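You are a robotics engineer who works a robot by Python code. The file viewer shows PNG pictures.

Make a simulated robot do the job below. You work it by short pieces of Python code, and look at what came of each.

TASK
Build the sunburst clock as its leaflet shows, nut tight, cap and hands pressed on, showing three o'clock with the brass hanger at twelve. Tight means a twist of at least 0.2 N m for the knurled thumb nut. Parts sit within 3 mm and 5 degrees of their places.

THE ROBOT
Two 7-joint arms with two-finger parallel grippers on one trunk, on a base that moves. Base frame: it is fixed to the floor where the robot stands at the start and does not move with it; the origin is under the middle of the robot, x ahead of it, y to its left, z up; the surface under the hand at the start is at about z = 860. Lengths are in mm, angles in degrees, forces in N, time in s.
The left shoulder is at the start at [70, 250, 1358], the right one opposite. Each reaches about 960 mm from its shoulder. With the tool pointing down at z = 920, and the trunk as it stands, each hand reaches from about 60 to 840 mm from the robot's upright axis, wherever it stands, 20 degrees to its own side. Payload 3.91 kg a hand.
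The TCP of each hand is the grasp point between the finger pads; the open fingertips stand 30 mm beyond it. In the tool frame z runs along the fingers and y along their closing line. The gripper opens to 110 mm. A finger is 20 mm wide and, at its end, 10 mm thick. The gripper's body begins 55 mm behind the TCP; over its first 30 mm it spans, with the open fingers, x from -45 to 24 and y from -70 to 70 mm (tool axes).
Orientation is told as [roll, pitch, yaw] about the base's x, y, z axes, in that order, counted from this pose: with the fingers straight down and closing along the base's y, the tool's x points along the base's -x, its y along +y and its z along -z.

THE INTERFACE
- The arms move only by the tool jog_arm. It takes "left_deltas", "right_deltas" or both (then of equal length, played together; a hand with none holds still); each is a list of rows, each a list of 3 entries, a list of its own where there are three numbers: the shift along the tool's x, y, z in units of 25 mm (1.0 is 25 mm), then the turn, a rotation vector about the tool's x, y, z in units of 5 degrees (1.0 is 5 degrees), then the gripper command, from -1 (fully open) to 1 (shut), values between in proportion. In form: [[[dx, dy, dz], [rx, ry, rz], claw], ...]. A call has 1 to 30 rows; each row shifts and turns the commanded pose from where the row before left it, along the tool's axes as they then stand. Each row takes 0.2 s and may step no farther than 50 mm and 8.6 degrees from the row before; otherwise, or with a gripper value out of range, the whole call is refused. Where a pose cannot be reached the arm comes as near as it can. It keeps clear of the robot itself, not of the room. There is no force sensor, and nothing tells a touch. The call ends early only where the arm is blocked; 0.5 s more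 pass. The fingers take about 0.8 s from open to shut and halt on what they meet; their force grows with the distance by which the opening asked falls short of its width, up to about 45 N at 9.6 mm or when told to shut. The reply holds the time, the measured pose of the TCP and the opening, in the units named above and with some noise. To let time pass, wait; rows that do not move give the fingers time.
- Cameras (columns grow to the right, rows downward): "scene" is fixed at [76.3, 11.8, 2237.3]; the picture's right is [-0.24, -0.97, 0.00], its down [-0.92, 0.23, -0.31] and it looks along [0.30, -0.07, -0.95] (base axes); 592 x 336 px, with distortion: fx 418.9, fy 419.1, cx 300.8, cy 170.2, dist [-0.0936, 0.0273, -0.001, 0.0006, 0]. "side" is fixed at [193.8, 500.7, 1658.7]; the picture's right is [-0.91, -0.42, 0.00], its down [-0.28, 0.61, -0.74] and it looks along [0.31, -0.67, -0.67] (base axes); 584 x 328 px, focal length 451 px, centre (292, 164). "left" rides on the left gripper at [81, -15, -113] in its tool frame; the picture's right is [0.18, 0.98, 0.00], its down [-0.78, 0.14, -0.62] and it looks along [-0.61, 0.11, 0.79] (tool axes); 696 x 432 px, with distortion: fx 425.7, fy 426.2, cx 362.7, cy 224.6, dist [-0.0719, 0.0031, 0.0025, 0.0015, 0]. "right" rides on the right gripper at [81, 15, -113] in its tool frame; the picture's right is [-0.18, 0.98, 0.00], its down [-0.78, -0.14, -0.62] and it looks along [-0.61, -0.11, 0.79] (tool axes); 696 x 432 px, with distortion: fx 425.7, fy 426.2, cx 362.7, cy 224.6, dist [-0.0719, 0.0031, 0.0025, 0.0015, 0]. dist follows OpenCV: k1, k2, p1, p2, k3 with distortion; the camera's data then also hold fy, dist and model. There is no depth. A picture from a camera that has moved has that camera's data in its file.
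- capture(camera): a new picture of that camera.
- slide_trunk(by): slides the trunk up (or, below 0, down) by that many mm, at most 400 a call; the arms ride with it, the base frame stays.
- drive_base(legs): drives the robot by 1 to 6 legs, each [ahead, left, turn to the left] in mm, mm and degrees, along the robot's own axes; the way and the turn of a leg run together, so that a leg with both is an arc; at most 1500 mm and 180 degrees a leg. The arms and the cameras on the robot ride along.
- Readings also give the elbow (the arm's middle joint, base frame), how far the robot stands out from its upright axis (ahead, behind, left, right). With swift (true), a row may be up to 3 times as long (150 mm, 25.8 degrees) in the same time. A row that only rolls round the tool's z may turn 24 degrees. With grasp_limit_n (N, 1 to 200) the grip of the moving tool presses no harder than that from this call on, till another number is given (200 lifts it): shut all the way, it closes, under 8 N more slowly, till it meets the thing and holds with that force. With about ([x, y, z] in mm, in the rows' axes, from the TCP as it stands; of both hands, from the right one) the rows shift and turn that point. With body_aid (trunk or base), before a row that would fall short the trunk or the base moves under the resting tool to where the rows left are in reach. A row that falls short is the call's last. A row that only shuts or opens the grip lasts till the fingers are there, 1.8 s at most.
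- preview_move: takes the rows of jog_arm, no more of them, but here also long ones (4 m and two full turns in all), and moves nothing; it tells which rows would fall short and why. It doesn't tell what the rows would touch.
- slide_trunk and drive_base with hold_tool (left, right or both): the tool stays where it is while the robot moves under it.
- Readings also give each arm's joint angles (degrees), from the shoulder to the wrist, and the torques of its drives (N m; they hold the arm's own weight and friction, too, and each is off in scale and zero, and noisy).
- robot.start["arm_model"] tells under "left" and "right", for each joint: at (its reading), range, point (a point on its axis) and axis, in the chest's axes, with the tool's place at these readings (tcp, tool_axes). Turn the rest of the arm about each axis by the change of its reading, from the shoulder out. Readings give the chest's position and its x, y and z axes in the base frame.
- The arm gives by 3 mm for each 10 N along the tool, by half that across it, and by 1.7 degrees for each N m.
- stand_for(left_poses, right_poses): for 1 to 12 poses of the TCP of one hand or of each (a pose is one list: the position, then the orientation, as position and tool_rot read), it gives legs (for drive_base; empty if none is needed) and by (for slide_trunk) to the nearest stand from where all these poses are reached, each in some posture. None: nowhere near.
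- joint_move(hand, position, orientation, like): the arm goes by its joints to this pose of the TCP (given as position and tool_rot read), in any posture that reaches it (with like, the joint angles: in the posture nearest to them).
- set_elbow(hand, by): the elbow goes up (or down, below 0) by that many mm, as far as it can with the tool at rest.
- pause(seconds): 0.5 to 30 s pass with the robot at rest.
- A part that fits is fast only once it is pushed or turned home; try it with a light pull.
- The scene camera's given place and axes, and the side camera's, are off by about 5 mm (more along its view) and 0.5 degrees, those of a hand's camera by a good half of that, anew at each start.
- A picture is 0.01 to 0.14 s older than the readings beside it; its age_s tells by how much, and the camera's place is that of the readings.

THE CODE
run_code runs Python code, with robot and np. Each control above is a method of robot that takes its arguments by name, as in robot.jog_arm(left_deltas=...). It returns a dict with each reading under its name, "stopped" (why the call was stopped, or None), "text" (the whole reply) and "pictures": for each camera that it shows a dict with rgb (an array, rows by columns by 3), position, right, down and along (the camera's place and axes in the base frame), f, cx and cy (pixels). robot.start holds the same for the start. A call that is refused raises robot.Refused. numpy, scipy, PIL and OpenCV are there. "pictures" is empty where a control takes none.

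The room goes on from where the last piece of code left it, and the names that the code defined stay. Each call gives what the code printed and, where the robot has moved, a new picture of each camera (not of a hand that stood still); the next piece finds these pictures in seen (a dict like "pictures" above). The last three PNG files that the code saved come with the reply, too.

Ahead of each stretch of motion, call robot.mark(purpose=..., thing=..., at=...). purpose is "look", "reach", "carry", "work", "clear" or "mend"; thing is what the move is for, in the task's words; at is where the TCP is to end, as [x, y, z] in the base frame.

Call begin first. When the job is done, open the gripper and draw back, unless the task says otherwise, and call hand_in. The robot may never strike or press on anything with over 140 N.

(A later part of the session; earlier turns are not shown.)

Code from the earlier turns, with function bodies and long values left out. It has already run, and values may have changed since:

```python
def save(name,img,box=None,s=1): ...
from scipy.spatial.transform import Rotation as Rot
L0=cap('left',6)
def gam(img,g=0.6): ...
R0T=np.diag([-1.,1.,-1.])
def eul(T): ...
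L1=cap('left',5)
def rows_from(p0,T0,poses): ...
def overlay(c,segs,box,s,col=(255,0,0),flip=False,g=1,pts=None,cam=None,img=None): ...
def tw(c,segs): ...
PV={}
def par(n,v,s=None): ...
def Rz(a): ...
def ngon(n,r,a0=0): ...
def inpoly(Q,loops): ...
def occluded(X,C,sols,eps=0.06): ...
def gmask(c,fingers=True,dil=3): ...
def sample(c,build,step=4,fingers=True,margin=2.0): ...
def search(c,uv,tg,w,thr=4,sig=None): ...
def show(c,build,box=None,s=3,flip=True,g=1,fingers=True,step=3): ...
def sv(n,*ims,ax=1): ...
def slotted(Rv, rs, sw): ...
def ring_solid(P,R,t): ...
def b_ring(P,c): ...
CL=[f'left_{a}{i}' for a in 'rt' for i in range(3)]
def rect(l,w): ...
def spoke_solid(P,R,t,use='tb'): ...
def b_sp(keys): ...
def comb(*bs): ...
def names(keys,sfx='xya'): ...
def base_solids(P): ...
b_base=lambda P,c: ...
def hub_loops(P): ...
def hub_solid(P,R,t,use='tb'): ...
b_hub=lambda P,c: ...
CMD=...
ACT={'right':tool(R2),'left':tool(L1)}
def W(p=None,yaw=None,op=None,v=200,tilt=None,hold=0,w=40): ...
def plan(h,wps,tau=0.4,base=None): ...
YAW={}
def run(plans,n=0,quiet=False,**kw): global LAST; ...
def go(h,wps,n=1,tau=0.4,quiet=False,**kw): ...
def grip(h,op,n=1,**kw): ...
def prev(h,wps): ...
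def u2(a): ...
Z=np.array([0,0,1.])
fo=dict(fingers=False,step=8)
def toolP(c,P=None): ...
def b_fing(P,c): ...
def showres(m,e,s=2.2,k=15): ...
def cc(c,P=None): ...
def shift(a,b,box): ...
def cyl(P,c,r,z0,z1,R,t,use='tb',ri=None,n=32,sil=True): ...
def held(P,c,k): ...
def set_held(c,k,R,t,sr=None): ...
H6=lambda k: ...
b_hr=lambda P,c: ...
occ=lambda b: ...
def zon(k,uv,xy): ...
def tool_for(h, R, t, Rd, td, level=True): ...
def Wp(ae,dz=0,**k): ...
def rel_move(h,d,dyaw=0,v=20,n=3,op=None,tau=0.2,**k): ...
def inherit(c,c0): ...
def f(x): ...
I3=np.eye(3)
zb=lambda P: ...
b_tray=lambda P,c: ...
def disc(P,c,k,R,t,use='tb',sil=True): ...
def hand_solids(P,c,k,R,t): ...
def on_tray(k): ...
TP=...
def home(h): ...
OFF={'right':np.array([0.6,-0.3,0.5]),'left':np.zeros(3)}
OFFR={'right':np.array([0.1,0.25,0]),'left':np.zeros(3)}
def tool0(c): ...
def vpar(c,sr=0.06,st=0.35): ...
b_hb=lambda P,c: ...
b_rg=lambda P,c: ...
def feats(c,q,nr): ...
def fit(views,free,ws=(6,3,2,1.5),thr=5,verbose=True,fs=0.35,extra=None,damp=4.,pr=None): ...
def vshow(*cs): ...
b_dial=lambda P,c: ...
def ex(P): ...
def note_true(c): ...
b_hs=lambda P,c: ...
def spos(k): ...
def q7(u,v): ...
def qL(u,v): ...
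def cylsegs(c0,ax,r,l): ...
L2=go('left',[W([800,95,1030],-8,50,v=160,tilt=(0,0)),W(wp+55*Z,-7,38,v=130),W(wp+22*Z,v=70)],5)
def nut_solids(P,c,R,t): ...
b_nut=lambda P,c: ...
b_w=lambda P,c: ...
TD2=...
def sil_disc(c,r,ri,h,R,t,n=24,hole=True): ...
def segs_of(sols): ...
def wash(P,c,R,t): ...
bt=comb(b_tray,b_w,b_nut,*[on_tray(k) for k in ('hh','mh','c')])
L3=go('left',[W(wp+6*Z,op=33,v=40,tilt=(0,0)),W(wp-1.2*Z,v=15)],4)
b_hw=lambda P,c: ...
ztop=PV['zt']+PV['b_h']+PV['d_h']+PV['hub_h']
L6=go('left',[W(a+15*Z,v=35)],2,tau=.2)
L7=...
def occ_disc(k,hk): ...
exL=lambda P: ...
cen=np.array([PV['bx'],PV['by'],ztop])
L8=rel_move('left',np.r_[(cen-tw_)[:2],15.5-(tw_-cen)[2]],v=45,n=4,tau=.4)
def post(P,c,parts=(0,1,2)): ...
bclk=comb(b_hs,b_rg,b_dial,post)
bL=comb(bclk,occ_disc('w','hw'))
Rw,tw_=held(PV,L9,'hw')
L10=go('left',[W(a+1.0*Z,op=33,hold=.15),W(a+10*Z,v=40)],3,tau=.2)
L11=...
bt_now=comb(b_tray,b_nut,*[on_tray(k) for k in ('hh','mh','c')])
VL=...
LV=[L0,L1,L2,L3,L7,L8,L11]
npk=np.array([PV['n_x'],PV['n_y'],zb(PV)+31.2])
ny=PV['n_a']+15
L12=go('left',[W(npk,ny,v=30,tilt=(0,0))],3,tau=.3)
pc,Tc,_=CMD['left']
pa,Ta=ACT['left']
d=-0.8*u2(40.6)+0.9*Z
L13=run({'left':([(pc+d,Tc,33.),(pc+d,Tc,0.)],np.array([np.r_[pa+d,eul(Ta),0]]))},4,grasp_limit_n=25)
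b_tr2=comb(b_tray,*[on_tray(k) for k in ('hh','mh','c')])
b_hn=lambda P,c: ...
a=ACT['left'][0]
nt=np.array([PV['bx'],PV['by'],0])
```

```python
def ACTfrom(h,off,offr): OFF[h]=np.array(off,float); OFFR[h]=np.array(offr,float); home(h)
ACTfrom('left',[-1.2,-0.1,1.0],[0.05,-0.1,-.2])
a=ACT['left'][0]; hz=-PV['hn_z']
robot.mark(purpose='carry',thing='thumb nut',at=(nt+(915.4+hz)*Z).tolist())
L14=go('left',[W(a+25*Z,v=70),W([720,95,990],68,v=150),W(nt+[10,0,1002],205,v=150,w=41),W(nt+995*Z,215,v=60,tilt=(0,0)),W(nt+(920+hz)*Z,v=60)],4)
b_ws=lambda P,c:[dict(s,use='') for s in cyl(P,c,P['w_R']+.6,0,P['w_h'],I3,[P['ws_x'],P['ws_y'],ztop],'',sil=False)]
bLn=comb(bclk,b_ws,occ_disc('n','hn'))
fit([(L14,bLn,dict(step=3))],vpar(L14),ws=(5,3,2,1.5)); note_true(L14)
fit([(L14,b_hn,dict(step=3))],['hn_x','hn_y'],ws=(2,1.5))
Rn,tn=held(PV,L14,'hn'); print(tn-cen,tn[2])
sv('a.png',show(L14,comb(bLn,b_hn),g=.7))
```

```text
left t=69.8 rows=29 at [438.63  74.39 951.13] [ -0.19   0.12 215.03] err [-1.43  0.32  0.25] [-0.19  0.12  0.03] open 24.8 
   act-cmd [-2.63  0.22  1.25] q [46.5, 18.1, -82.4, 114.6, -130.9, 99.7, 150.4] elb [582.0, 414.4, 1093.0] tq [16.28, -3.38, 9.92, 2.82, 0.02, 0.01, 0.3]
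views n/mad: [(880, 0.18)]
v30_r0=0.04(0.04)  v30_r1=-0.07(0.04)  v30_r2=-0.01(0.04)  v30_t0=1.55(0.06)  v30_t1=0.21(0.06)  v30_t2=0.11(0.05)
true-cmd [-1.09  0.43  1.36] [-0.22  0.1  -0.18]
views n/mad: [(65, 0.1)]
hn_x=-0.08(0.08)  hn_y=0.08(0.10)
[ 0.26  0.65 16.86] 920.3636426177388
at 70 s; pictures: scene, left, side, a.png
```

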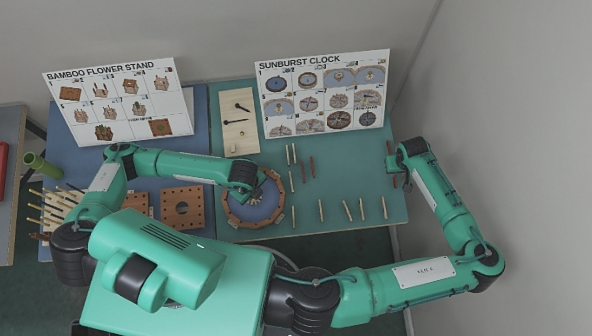

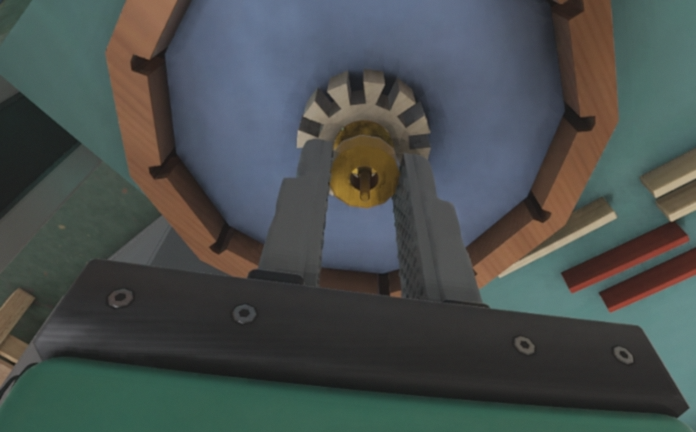

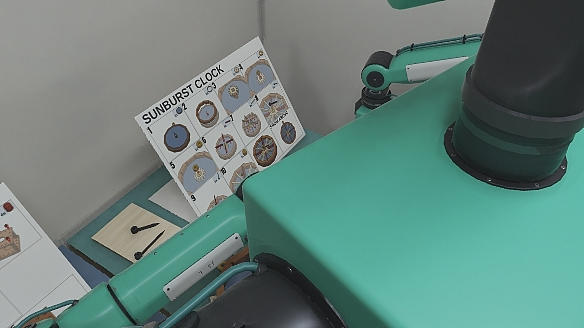

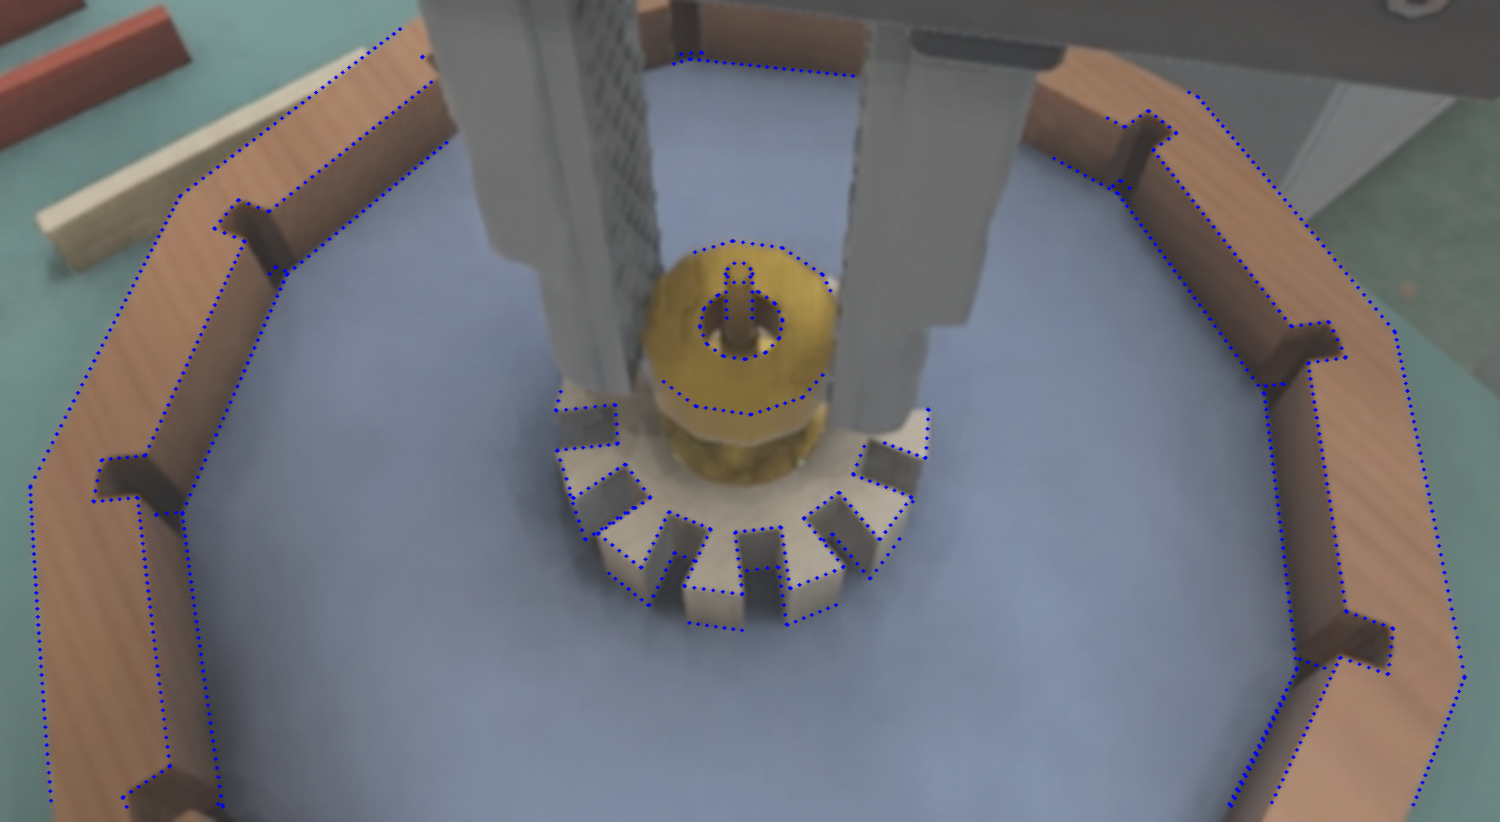

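```python
def nutstate(c,free=('hn_x','hn_y')):
    fit([(c,bLn,dict(step=3))],vpar(c),ws=(4,2,1.5),verbose=False); note_true(c)
    fit([(c,b_hn,dict(step=3))],list(free),ws=(2,1.5))
    Rn,tn=held(PV,c,'hn'); print('nut',(tn-cen)[:2],tn[2],Rot.from_matrix(Rn).as_euler('xyz',degrees=True)); return tn
a=ACT['left'][0]; d=(cen-tn)[:2]
L15=go('left',[W(a+np.r_[d,-2],v=8),W(a+np.r_[d,-7.5],v=12)],4,tau=.3)
tn=nutstate(L15)
```

```text
left t=71.2 rows=6 at [438.98  74.06 943.25] [ -0.13   0.16 215.01] err [-0.93  0.11 -0.5 ] [ 0.06 -0.05 -0.01] open 24.1 
   act-cmd [-2.02  0.54  0.86] q [45.9, 18.1, -82.9, 113.9, -131.7, 98.8, 150.0] elb [578.0, 415.7, 1090.9] tq [15.45, -2.76, 9.49, 2.91, 0.19, 0.06, 0.3]
true-cmd [-1.65  0.44  0.34] [-0.18  0.08 -0.19]
views n/mad: [(55, 0.22)]
hn_x=-0.14(0.10)  hn_y=0.10(0.12)
nut [-0.49  0.02] 911.8370002970519 [  -0.37    0.35 -159.67]
at 71 s; pictures: scene, left, side
```

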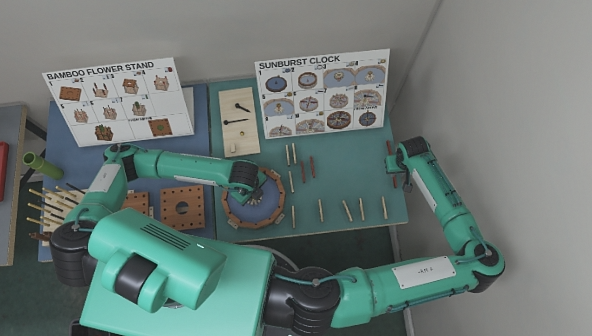

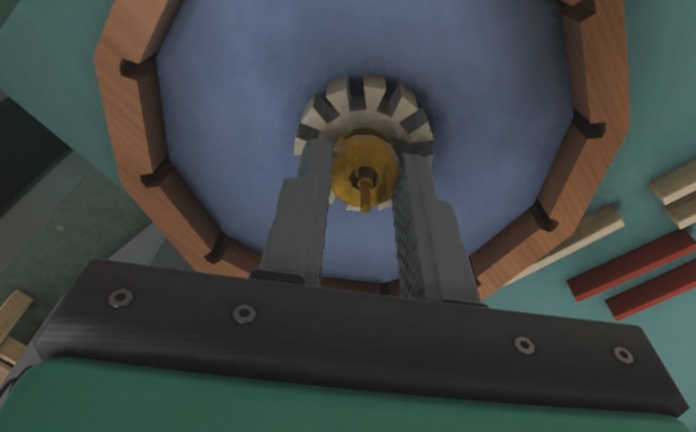

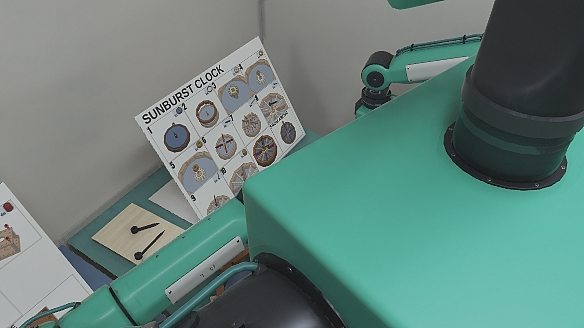

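```python
L16=rel_move('left',[0.3,0,-4],v=10,n=4)
tn=nutstate(L16)
```

```text
left t=72.0 rows=4 at [439.17  73.47 940.78] [  0.05  -0.09 215.  ] err [-0.48 -0.5   2.06] [ 0.21 -0.28 -0.01] open 24.1 
   act-cmd [-2.13 -0.05  2.4 ] q [45.8, 18.2, -83.0, 113.8, -131.9, 98.5, 149.9] elb [577.0, 419.9, 1091.9] tq [13.8, -1.68, 8.08, 1.02, 0.41, 0.43, 0.2]
true-cmd [-1.7   0.28  2.82] [-0.03 -0.1  -0.22]
views n/mad: [(65, 0.37)]
hn_x=-0.20(0.09)  hn_y=0.09(0.12)
nut [-0.23 -0.23] 910.3196784470427 [  -0.18    0.21 -159.7 ]
at 72 s; pictures: scene, side
```

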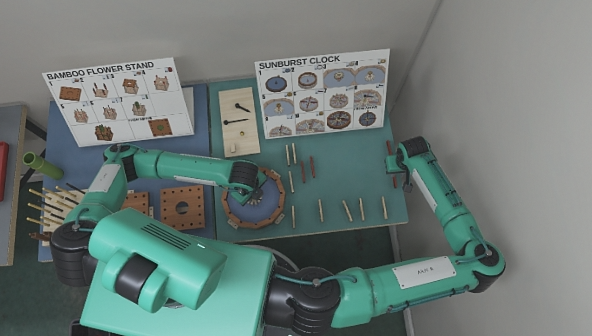

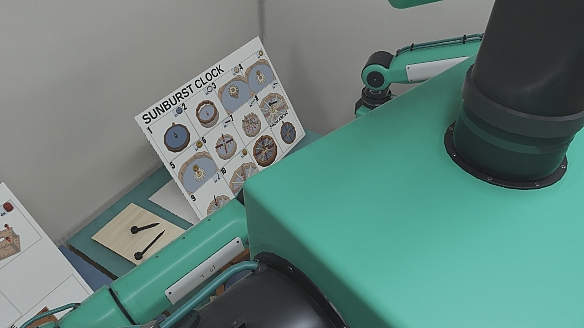

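```python
_rf=rows_from
def rows_from(p0,T0,poses):
    R=_rf(p0,T0,poses)
    for r in R:
        r[0]=[0. if abs(x)<1e-7 else x for x in r[0]]; r[1]=[0. if abs(x)<1e-7 else x for x in r[1]]
    return R
def roll_plan(h,deg,dz=0,rate=20,op=None,pre=[],post_=[]):
    # deg>0: clockwise seen from above
    pc,Tc,o=CMD[h]; pa,Ta=ACT[h]; e=eul(Ta); e[2]+=360*round((YAW[h]-e[2])/360)
    if op is not None: o=op
    n=max(1,int(np.ceil(abs(deg)/rate))+(1 if abs(deg)>2*rate else 0)); w=np.ones(n)
    if n>2: w[0]=w[-1]=.5
    s=np.cumsum(w)/w.sum()
    poses=[(pc,Tc,x) for x in pre]+[(pc+Tc[:,2]*(-dz)*x,Tc@Rz(deg*x),o) for x in s]
    poses+=[(poses[-1][0],poses[-1][1],x) for x in post_]
    return poses,np.array([np.r_[pa+dz*Z,e[:2],e[2]-deg,poses[-1][2]]])
pl=roll_plan('left',120,-0.4,rate=18)
robot.mark(purpose='work',thing='thumb nut',at=(ACT['left'][0]-Z).tolist())
try: L17=run({'left':pl},4)
except robot.Refused as ex_:
    print(ex_); L17=run({'left':roll_plan('left',120,0,rate=18)},4)
tn=nutstate(L17,('hn_x','hn_y','hn_rz'))
```

```text
left t=74.0 rows=8 at [439.43  75.09 940.24] [ 0.01 -0.19 95.27] err [-0.17  1.29 -0.57] [ 0.01 -0.2   0.29] open 24.1 
   act-cmd [-1.87  1.57  2.25] q [66.7, 16.9, -104.0, 113.7, -119.2, 81.4, 42.5] elb [641.9, 375.2, 1201.5] tq [17.56, -3.32, 9.91, 0.31, -0.02, -0.76, 0.26]
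true-cmd [-1.18  0.94  2.69] [-0.07 -0.21  0.05]
views n/mad: [(66, 0.42)]
hn_x=-0.14(0.10)  hn_y=0.17(0.15)  hn_rz=-13.97(2.14)
nut [-0.02  0.37] 909.784568829085 [-0.29 -0.07 81.28]
at 74 s; pictures: scene, left, side
```

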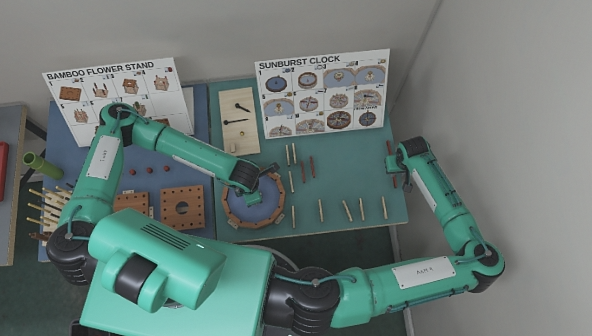

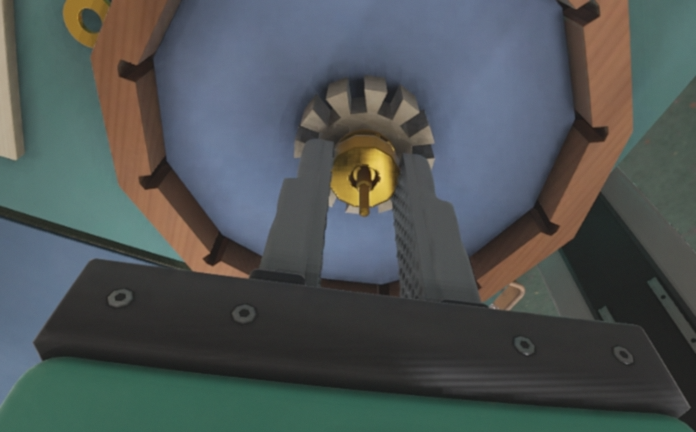

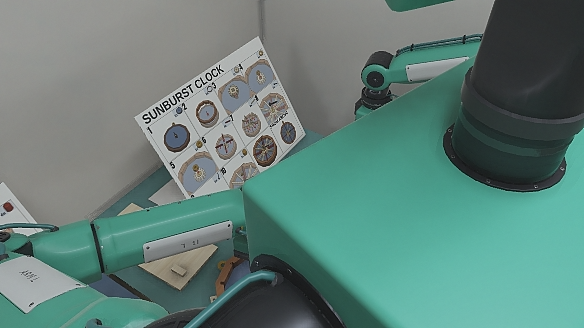

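```python
pl=roll_plan('left',210,-0.7,rate=20)
print(robot.preview_move(left_deltas=rows_from(CMD['left'][0],CMD['left'][1],pl[0]))['text'])
L18=run({'left':pl},4)
tn=nutstate(L18,('hn_x','hn_y','hn_rz'))
```

```text
every row is in reach
left t=76.8 rows=12 at [439.57  74.12 939.82] [  -0.18   -0.04 -114.66] err [-0.55 -0.35 -0.15] [-0.01  0.2   0.09] open 24.1 
   act-cmd [-1.74  0.6   2.54] q [92.2, 3.9, -130.3, 113.6, -106.4, 52.6, -154.9] elb [646.3, 281.1, 1362.0] tq [20.19, 0.1, 7.67, -2.68, 0.04, 0.56, 0.25]
true-cmd [-1.38  0.1   2.38] [-0.29 -0.08  0.16]
views n/mad: [(66, 0.2)]
hn_x=-0.03(0.08)  hn_y=0.13(0.11)  hn_rz=-10.85(1.89)
nut [-0.11 -0.44] 908.777388743175 [  -0.38    0.16 -125.49]
at 77 s; pictures: scene, left, side
```

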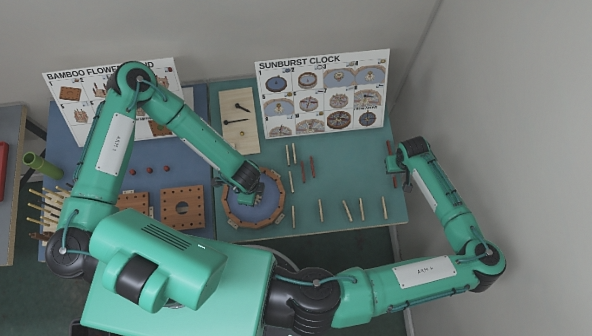

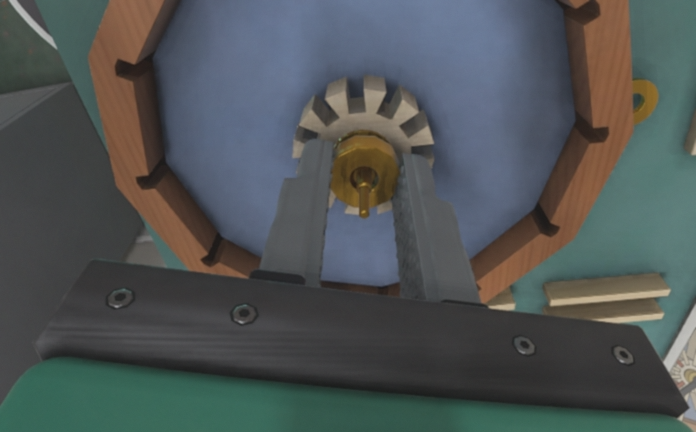

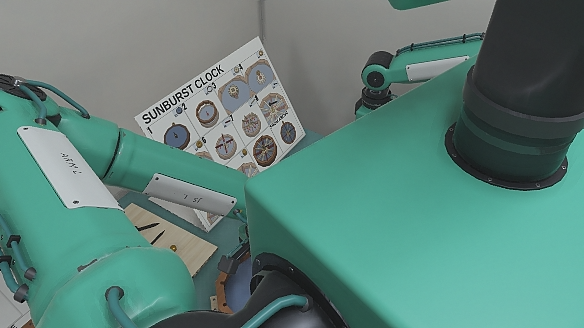

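```python
def windback(deg,lift):
    pc,Tc,_=CMD['left']; pa,Ta=ACT['left']; e=eul(Ta); e[2]+=360*round((YAW['left']-e[2])/360)
    n=int(np.ceil(deg/23.5))+1; w=np.ones(n); w[0]=w[-1]=.5; s=np.cumsum(w)/w.sum()
    p1=pc-Tc[:,2]*lift
    poses=[(pc-Tc[:,2]*lift*.6,Tc,34.),(p1,Tc,34.),(p1,Tc,34.)]+[(p1,Tc@Rz(-deg*x),34.) for x in s]
    return run({'left':(poses,np.array([np.r_[pa,e[:2],e[2]+deg,34]]))},3)
par('ns_z',908.78); par('ns_a',-125.5-3)
b_ns=lambda P,c:nut_solids(P,c,Rz(P['ns_a']),[P['bx'],P['by'],P['ns_z']])
occ_ns=lambda P,c:[dict(s,use='') for s in cyl(P,c,P['n_R']+.8,0,P['n_h'],I3,[P['bx'],P['by'],P['ns_z']],'',P['n_r']-.8,sil=False)]
bLs=comb(bclk,b_ws,occ_ns)
def freestate(c):
    fit([(c,bLs,dict(step=3))],vpar(c),ws=(4,2,1.5),verbose=False); note_true(c)
    fit([(c,b_ns,dict(step=3))],['ns_z','ns_a'],ws=(3,2,1.5))
    a,T=toolP(c); print('tool',(a-cen)[:2],a[2]-30-PV['ns_z'],'flat error',(PV['ns_a']+15-eul(T)[2]+15)%30-15)
L19=windback(330,2.3); freestate(L19)
sv('a.png',show(L19,comb(b_ns),(280,90,450,240),7,g=.7))
```

```text
left t=80.9 rows=19 at [440.38  74.35 940.03] [ -0.37   0.02 215.47] err [0.45 0.73 0.37] [-0.15  0.03  0.11] open 34.1 
   act-cmd [-0.92  0.84  0.44] q [46.5, 18.3, -83.6, 113.5, -131.1, 98.0, 150.6] elb [579.5, 417.2, 1090.9] tq [16.93, -2.88, 9.77, 2.15, 0.08, -0.11, 0.18]
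true-cmd [-0.98  0.74 -0.27] [-0.45 -0.03  0.3 ]
views n/mad: [(94, 0.18)]
ns_z=909.46(0.13)  ns_a=-123.61(1.60)
tool [0.26 0.18] -0.14531683760367287 flat error 5.889804985198452
at 81 s; pictures: scene, left, side, a.png
```

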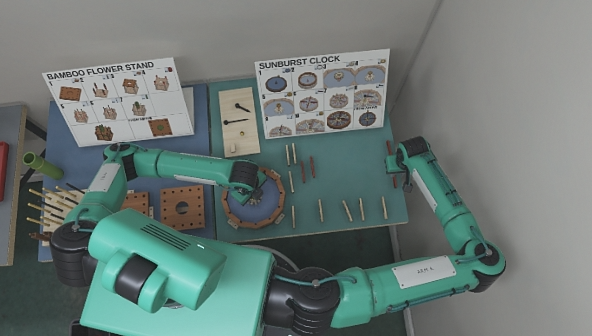

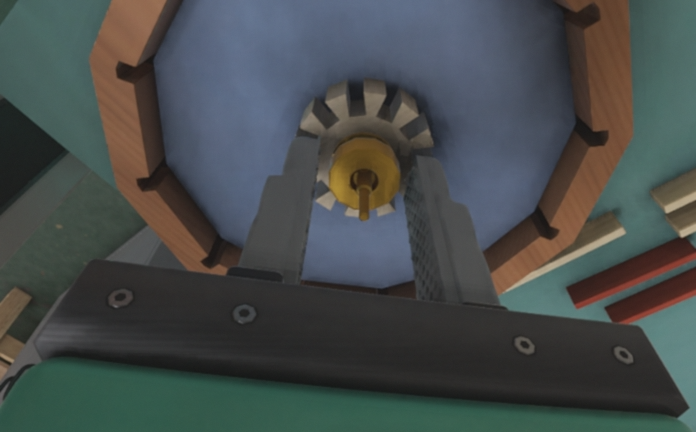

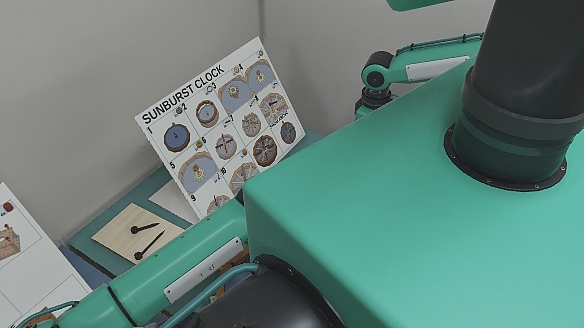

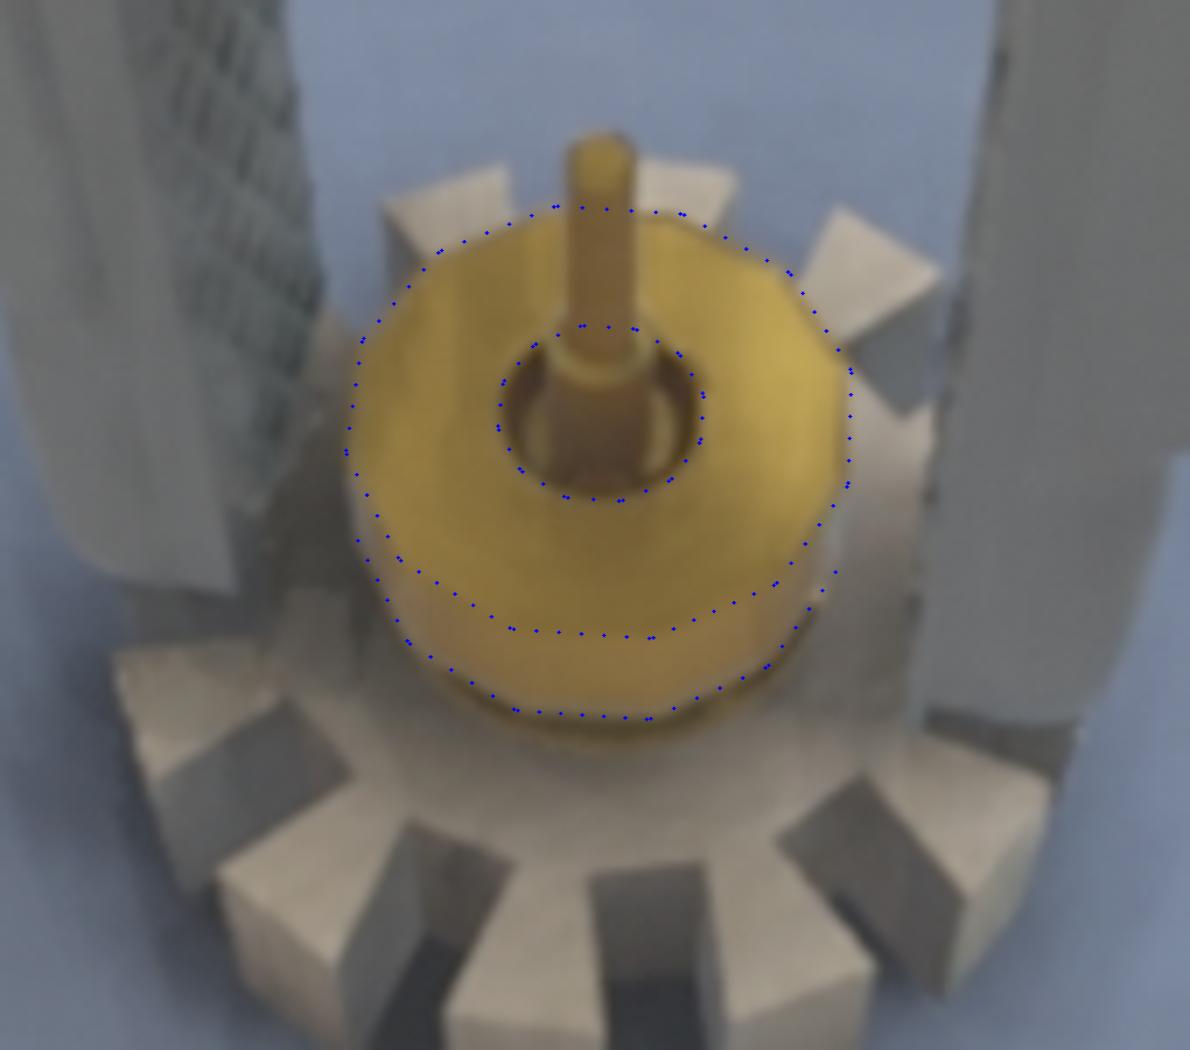

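```python
def regrip(d=(0,0,0),n=3,**kw):
    pc,Tc,_=CMD['left']; pa,Ta=ACT['left']; e=eul(Ta); e[2]+=360*round((YAW['left']-e[2])/360); d=np.array(d,float)
    c=run({'left':([(pc+d,Tc,31.),(pc+d,Tc,0.)],np.array([np.r_[pa+d,e,0]]))},n,**kw)
    fit([(c,bLs,dict(step=3))],vpar(c),ws=(4,2,1.5),verbose=False); note_true(c)
    print(set_held(c,'hn',Rz(PV['ns_a']),[PV['bx'],PV['by'],PV['ns_z']]))
    fit([(c,b_hn,dict(step=3))],['hn_x','hn_y','hn_rz'],ws=(3,2,1.5)); return c
L20=regrip((0,0,0.6))
L21=run({'left':roll_plan('left',330,-1.4,rate=21)},4)
tn=nutstate(L21,('hn_x','hn_y','hn_rz'))
```

```text
left t=82.0 rows=2 at [439.34  74.2  941.29] [  0.06   0.21 215.09] err [-0.98 -0.05  1.38] [ 0.48  0.14 -0.41] open 25.7 
   act-cmd [-1.96  0.69  1.11] q [46.7, 18.3, -83.7, 113.9, -131.3, 98.1, 150.5] elb [581.9, 417.1, 1089.2] tq [16.63, -3.9, 9.75, 2.59, 0.13, -0.01, 0.22]
true-cmd [-1.19  0.63  0.77] [-0.03  0.15 -0.1 ]
(array([  0.23,   0.04, -31.49]), array([-0.09, -0.24, 21.29]))
views n/mad: [(67, 0.12)]
hn_x=0.32(0.08)  hn_y=0.05(0.10)  hn_rz=22.06(2.01)
left t=85.8 rows=17 at [439.76  75.62 939.33] [   0.01    0.36 -114.85] err [-0.35  1.47 -0.22] [0.01 0.1  0.05] open 24.1 
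   act-cmd [-1.54  2.11  0.55] q [92.1, 3.9, -130.2, 113.8, -106.6, 53.2, -154.7] elb [648.8, 281.3, 1358.3] tq [19.2, -1.9, 10.99, -1.1, 0.1, -0.73, 0.23]
true-cmd [-0.62  1.96  0.24] [-0.07  0.31  0.  ]
views n/mad: [(37, 0.65)]
hn_x=0.83(0.16)  hn_y=-0.49(0.24)  hn_rz=22.32(2.98)
nut [-0.07  1.06] 907.5308497333476 [  0.06   0.12 -92.48]
at 86 s; pictures: scene, left, side
```

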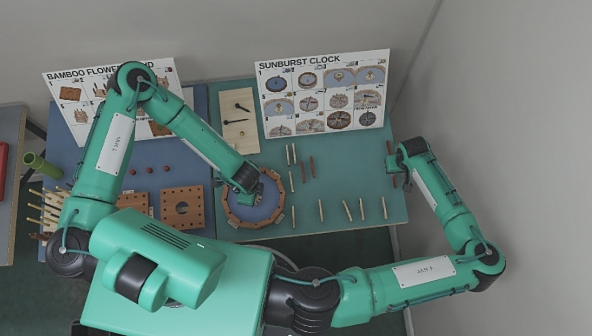

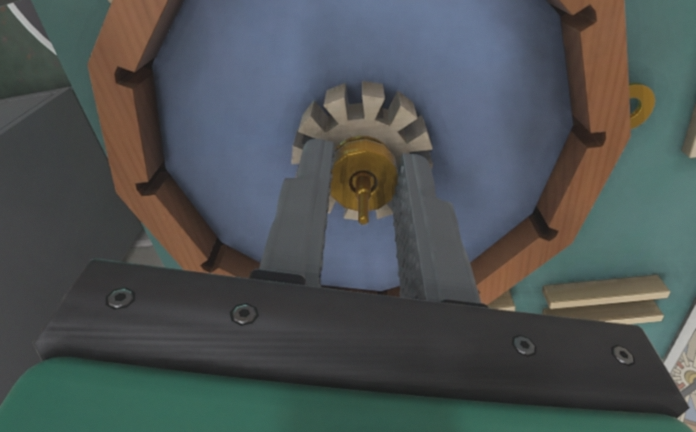

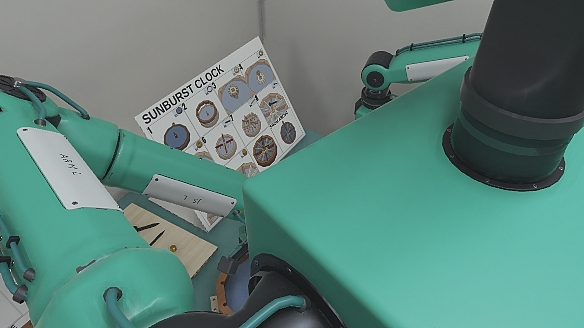

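```python
fit([(L21,bLn,dict(step=3))],vpar(L21)+['hs_x','hs_y','hs_a'],ws=(3,2,1.5))
PV['hn_x']=1.5;PV['hn_y']=0
res_=[]
for a_ in range(0,30,6):
    PV['hn_rz']=a_; M,es=fit([(L21,b_hn,dict(step=2))],['hn_x','hn_y','hn_rz'],ws=(3,2,1.5),verbose=False); res_.append((np.mean(np.minimum(np.abs(es[0]),1)),PV['hn_x'],PV['hn_y'],PV['hn_rz']))
print(np.array(res_)); _,PV['hn_x'],PV['hn_y'],PV['hn_rz']=min(res_)
print(held(PV,L21,'hn')[1]-cen)
sv('a.png',show(L21,comb(b_hn,bLn),(280,70,450,240),5,g=.6),show(L18,comb(bLn),(280,70,450,240),4,g=.6))
```

```text
views n/mad: [(902, 0.15)]
v37_r0=-0.01(0.04)  v37_r1=0.02(0.04)  v37_r2=0.06(0.03)  v37_t0=1.01(0.06)  v37_t1=-0.02(0.06)  v37_t2=-0.33(0.04)  hs_x=439.94(0.07)  hs_y=74.49(0.07)  hs_a=-8.09(0.15)
[[ 0.19  2.16  0.16  4.38]
 [ 0.16  2.16  0.16  6.61]
 [ 0.18  2.16  0.16  8.3 ]
 [ 0.37  2.17  0.15 15.65]
 [ 0.38  2.19  0.17 24.52]]
[ 0.03 -0.32  4.  ]
at 86 s; pictures: a.png
```

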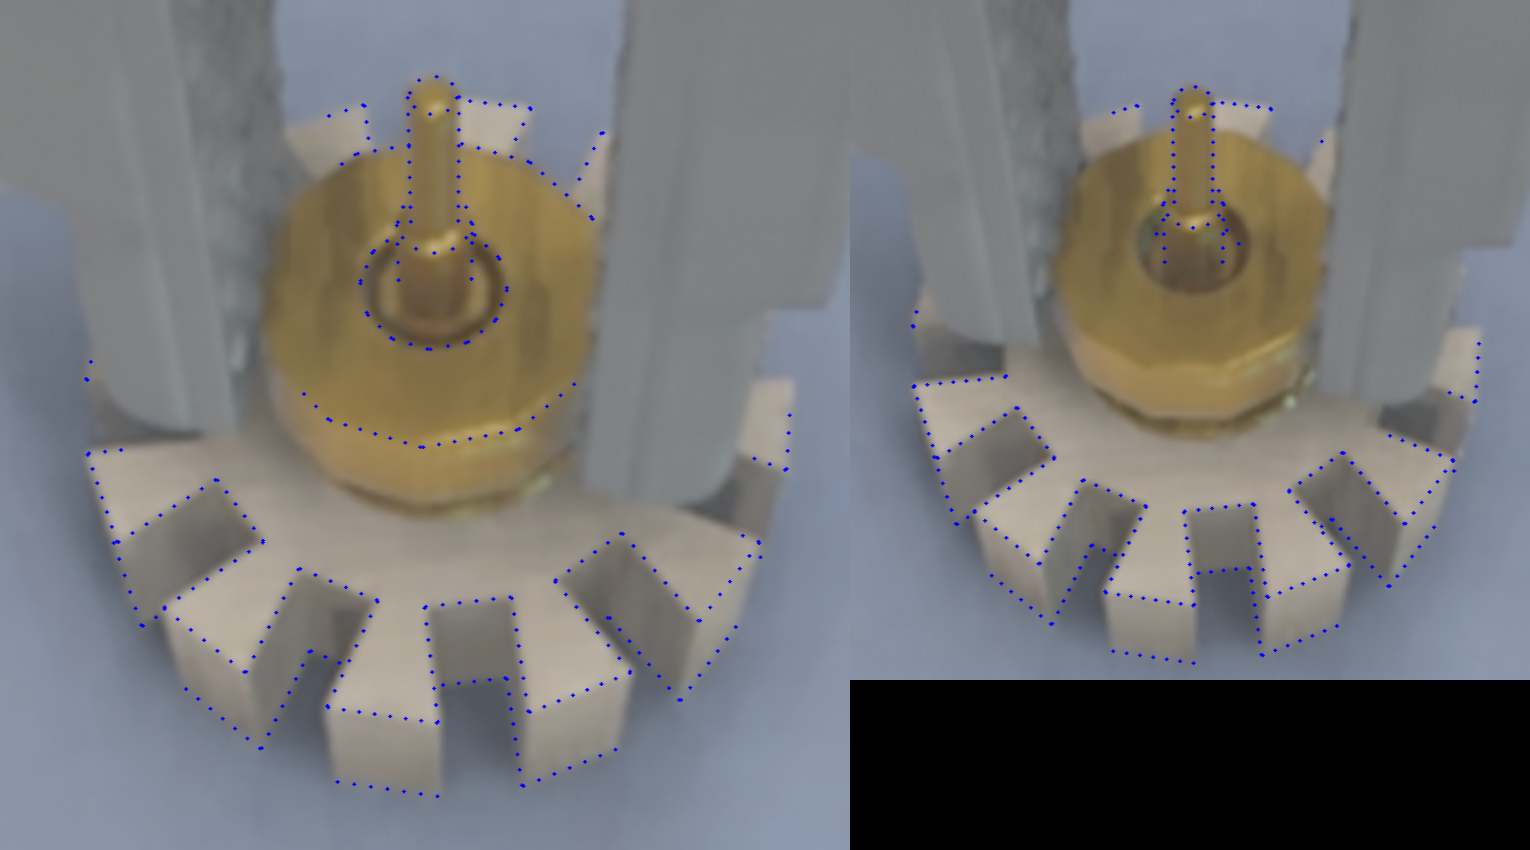

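```python
Rn,tn=held(PV,L21,'hn'); PV['ns_z']=tn[2]; PV['ns_a']=Rot.from_matrix(Rn).as_euler('xyz',degrees=True)[2]
L22=windback(330,0.3); freestate(L22)
d=(cen-ACT['left'][0]); d[2]=0.8-(ACT['left'][0][2]-30-PV['ns_z']); print(d)
L23=regrip(d,grasp_limit_n=30)
def stroke(deg,dy=0,rate=21,pitch=1.5):
    poses,out=roll_plan('left',deg,-pitch*deg/360,rate=rate); n=len(poses)
    poses=[(p_+np.array([0,dy*(i+1)/n,0]),T_,o) for i,(p_,T_,o) in enumerate(poses)]
    try: return run({'left':(poses,out)},4)
    except robot.Refused as e_:
        print('refused:',e_); return run({'left':roll_plan('left',deg,-pitch*deg/360,rate=rate)},4)
L24=stroke(240,-0.8)
tn=nutstate(L24,('hn_x','hn_y','hn_rz'))
```

```text
left t=90.3 rows=19 at [439.81  75.67 938.95] [ -0.2    0.1  215.62] err [-0.87  0.19 -0.07] [-0.2  -0.29  0.42] open 34.3 
   act-cmd [-1.49  2.15 -0.13] q [46.4, 18.5, -83.8, 113.6, -131.4, 97.8, 150.8] elb [580.6, 417.1, 1095.8] tq [16.79, -3.43, 9.64, 2.63, 0.02, 0.0, 0.21]
true-cmd [-0.38  2.12 -0.37] [-0.22  0.01  0.48]
views n/mad: [(91, 0.14)]
ns_z=907.95(0.13)  ns_a=-107.99(1.70)
tool [0.86 1.56] 0.7665687604431923 flat error -8.664070462150264
[-0.86 -1.56  0.03]
left t=91.3 rows=2 at [438.66  73.89 938.17] [ -0.25   0.05 215.37] err [-1.4  -0.18 -0.58] [-0.06 -0.07 -0.31] open 25.7 
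   act-cmd [-1.78  1.94 -0.95] q [46.4, 18.1, -83.9, 113.4, -131.5, 97.8, 150.6] elb [580.6, 416.4, 1094.2] tq [16.61, -4.46, 9.82, 2.8, 0.29, -0.21, 0.3]
true-cmd [-0.71  1.8  -1.06] [-0.24 -0.03  0.21]
(array([ -0.41,   0.04, -30.11]), array([ 0.12, -0.18, 36.61]))
views n/mad: [(67, 0.13)]
hn_x=-0.40(0.08)  hn_y=0.11(0.11)  hn_rz=36.85(2.04)
left t=94.4 rows=13 at [437.79  73.63 938.09] [  0.41   0.18 -24.93] err [-1.94 -0.12  1.03] [ 0.61  0.11 -0.34] open 24.1 
   act-cmd [-2.65  2.47 -0.03] q [82.5, 9.9, -120.7, 113.0, -110.9, 64.7, -69.6] elb [661.5, 318.2, 1295.8] tq [22.51, -3.26, 15.23, -2.46, -1.08, -1.43, 0.2]
true-cmd [-2.24  3.45 -1.03] [ 0.19  0.24 -0.01]
views n/mad: [(23, 0.44)]
hn_x=-1.37(0.24)  hn_y=-0.14(0.28)  hn_rz=36.76(3.29)
nut [-3.18  1.14] 906.9797085694814 [ 0.43 -0.21 11.95]
at 94 s; pictures: scene, left, side
```

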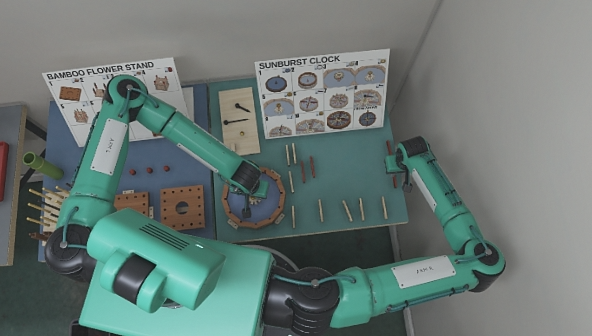

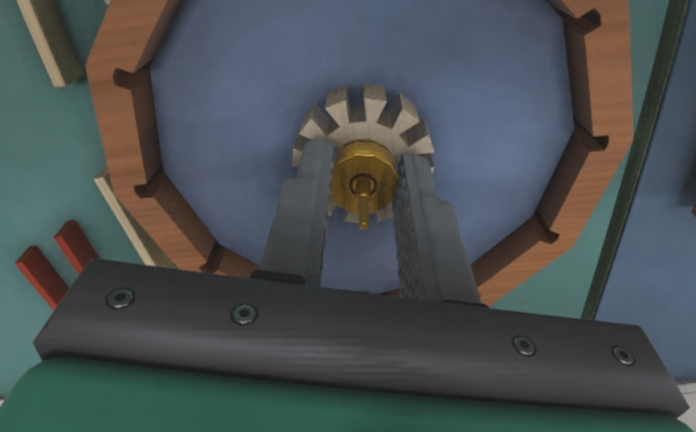

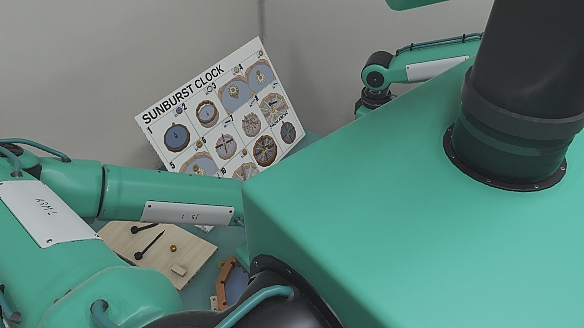

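```python
def nutfit(c):
    fit([(c,bLs,dict(step=3))],vpar(c),ws=(4,2,1.5),verbose=False); note_true(c)
    res_=[]; z0=PV['ns_z']
    for a_ in range(0,30,6):
        PV['ns_a']=a_; PV['ns_z']=z0; M,es=fit([(c,b_ns,dict(step=2))],['ns_z','ns_a'],ws=(3,2,1.5),verbose=False); res_.append((np.mean(np.minimum(np.abs(es[0]),1)),PV['ns_z'],PV['ns_a']))
    sc,PV['ns_z'],PV['ns_a']=min(res_); a,T=toolP(c)
    print('nut z %.2f angle %.1f score %.2f'%(PV['ns_z'],PV['ns_a']%30,sc),'tool-axis',(a-cen)[:2],'in tool frame',(T@R0T).T@(cen-a)*[1,1,0],'tips above nut bottom %.2f'%(a[2]-30-PV['ns_z']),'yaw %.1f'%eul(T)[2],'nut-tool angle %.1f'%((PV['ns_a']-eul(T)[2])%30))
PV['ns_z']=907
nutfit(L24)
fit([(L24,bLs,dict(step=3))],vpar(L24)+['hs_x','hs_y','hs_a'],ws=(2,1.5))
sv('a.png',show(L24,comb(b_ns,bclk),(280,70,450,240),6,g=.6))
```

```text
true-cmd [-2.23  3.45 -1.03] [ 0.19  0.24 -0.01]
nut z 907.64 angle 25.5 score 0.33 tool-axis [-1.85  0.54] in tool frame [ 2.    0.14 -0.  ] tips above nut bottom -0.55 yaw -24.8 nut-tool angle 20.4
views n/mad: [(875, 0.21)]
v40_r0=-0.07(0.04)  v40_r1=0.03(0.05)  v40_r2=0.15(0.05)  v40_t0=0.40(0.08)  v40_t1=0.84(0.07)  v40_t2=-1.01(0.04)  hs_x=439.85(0.08)  hs_y=74.14(0.08)  hs_a=-8.47(0.17)
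at 94 s; pictures: a.png
```

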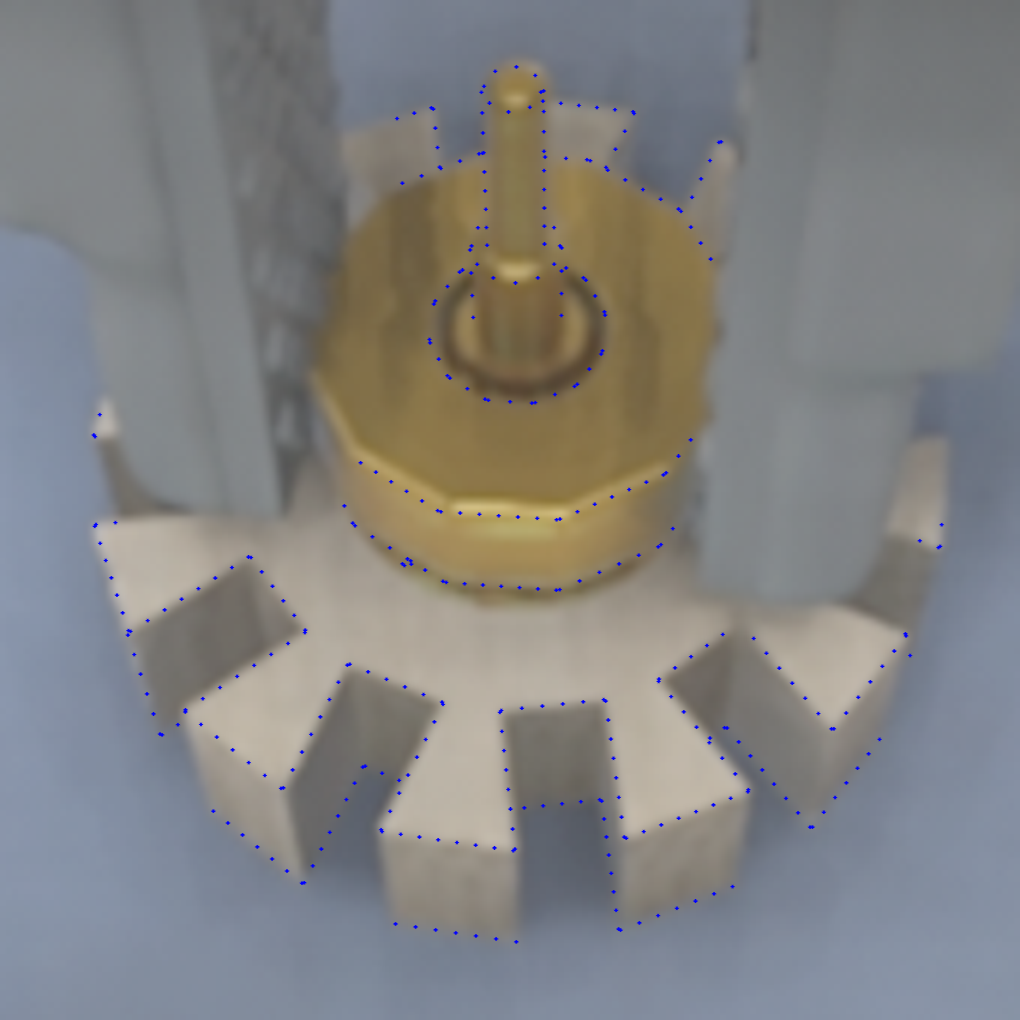

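```python
def stroke2(deg,relief=(0,0,0),rate=21,pitch=1.5,ecc=True,n=4):
    poses,out=roll_plan('left',deg,-pitch*deg/360,rate=rate); e0=(ACT['left'][0]-cen)*[1,1,0]; T0=CMD['left'][1]; N=len(poses); P2=[]
    w=np.ones(N); 
    if N>2: w[0]=w[-1]=.5
    s=np.cumsum(w)/w.sum()
    for i,(p_,T_,o) in enumerate(poses):
        P2.append((p_+(Rz(-deg*s[i])@e0-e0)*ecc+np.array(relief)*min(1,(i+1)/2),T_,o))
    return run({'left':(P2,out)},n)
L25=stroke2(90,(-1.0,1.8,-0.5),rate=18)
nutfit(L25)
sv('a.png',show(L25,comb(b_ns,bclk),(280,70,450,240),6,g=.6))
```

```text
left t=96.0 rows=6 at [441.37  74.64 937.15] [  -0.      0.39 -114.97] err [3.16 0.04 0.44] [-0.27  0.22 -0.17] open 24.1 
   act-cmd [-0.46  0.37 -0.09] q [91.8, 3.6, -130.7, 113.2, -106.8, 52.7, -154.9] elb [646.8, 277.6, 1356.7] tq [21.45, -1.82, 11.16, -2.83, -0.19, -0.48, 0.25]
true-cmd [-0.96  1.27 -0.53] [-0.14  0.36 -0.08]
nut z 907.28 angle 28.8 score 0.33 tool-axis [0.81 1.47] in tool frame [ 1.93 -0.08 -0.  ] tips above nut bottom -0.56 yaw -114.9 nut-tool angle 23.7
at 96 s; pictures: scene, left, side, a.png
```

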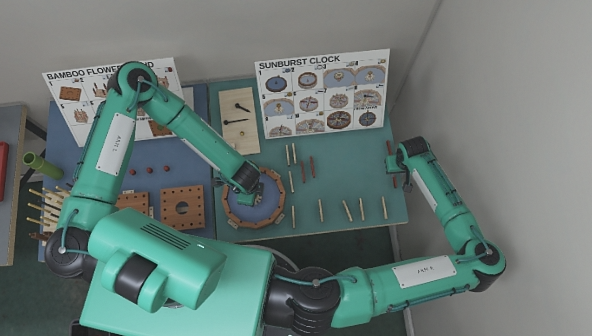

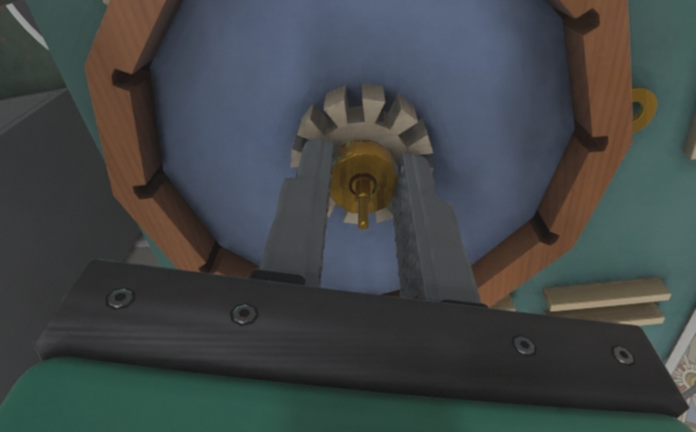

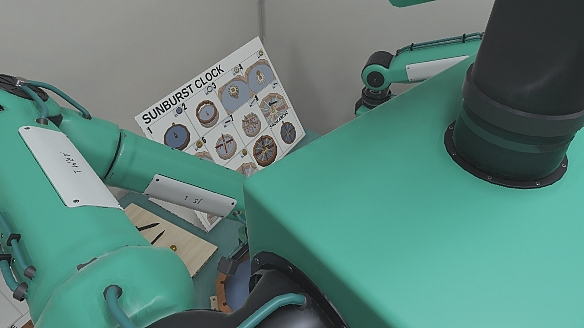

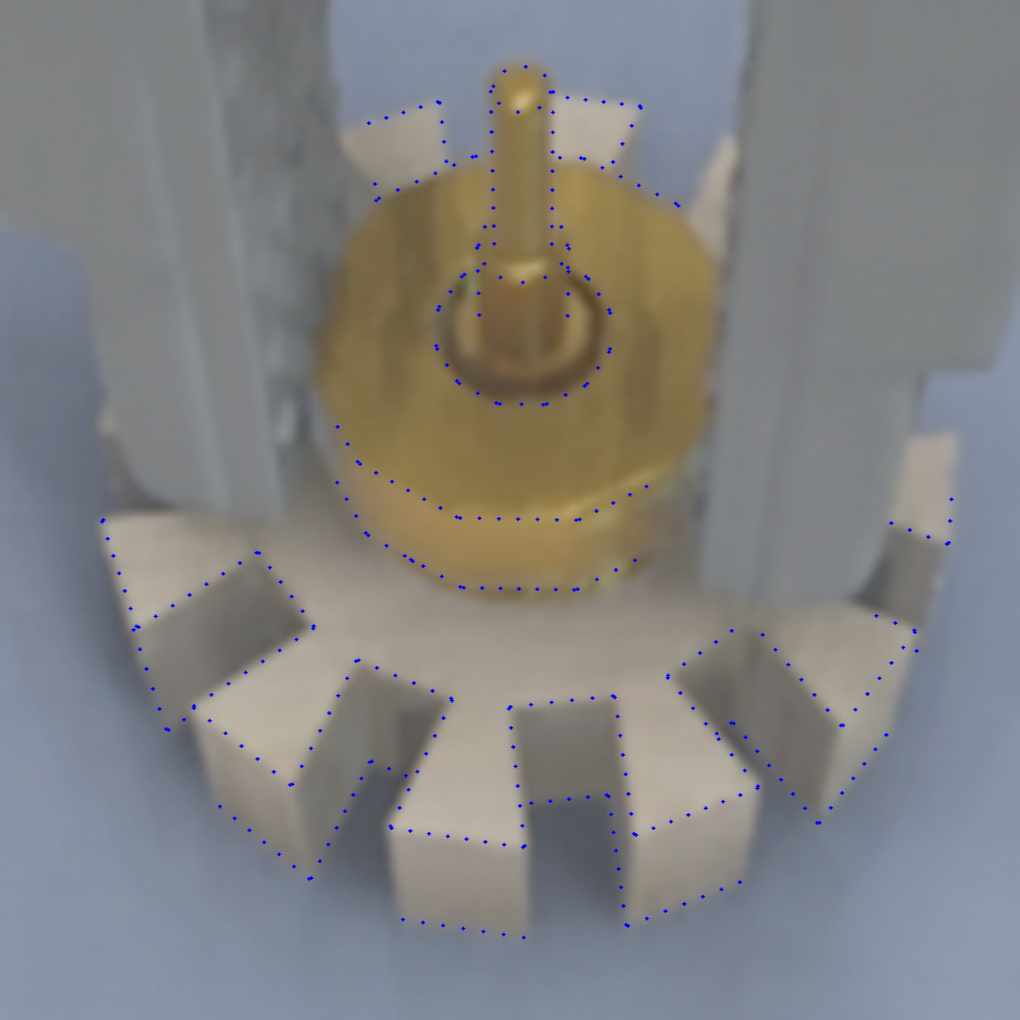

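```python
def windback(deg,lift,dxy=(0,0)):
    pc,Tc,_=CMD['left']; pa,Ta=ACT['left']; e=eul(Ta); e[2]+=360*round((YAW['left']-e[2])/360)
    n=int(np.ceil(deg/23.5))+1; w=np.ones(n); w[0]=w[-1]=.5; s=np.cumsum(w)/w.sum()
    p1=pc+Z*lift+np.r_[dxy,0]
    poses=[(pc,Tc,34.),((p1+pc)/2,Tc,34.),(p1,Tc,34.)]+[(p1,Tc@Rz(-deg*x),34.) for x in s]
    return run({'left':(poses,np.array([np.r_[pa,e[:2],e[2]+deg,34]]))},4)
print(CMD['left'][0])
want=cen[:2]-np.array([-0.75,1.4]); dxy=want-CMD['left'][0][:2]; print(dxy)
L26=windback(330,0.9,dxy); nutfit(L26)
sv('a.png',show(L26,comb(b_ns,bclk),(280,70,450,240),4.5,g=.6),overlay(L22,[],(280,70,450,240),4.5,g=.6,flip=True))
```

```text
[441.83  74.27 937.24]
[-1.02 -1.6 ]
left t=100.5 rows=19 at [440.01  73.4  937.79] [ -0.35   0.02 215.45] err [-0.86 -2.14  1.07] [-0.28 -0.42  0.33] open 34.1 
   act-cmd [-0.79  0.73 -0.35] q [47.0, 18.2, -84.3, 113.2, -130.8, 97.4, 151.0] elb [584.2, 414.9, 1097.1] tq [16.84, -3.1, 9.83, 2.83, 0.11, 0.07, 0.18]
true-cmd [-1.    1.26 -0.43] [-0.49 -0.02  0.33]
nut z 907.12 angle 27.7 score 0.36 tool-axis [-0.25 -0.14] in tool frame [-0.23  0.31 -0.  ] tips above nut bottom 0.60 yaw -144.5 nut-tool angle 22.1
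at 100 s; pictures: scene, left, side, a.png
```

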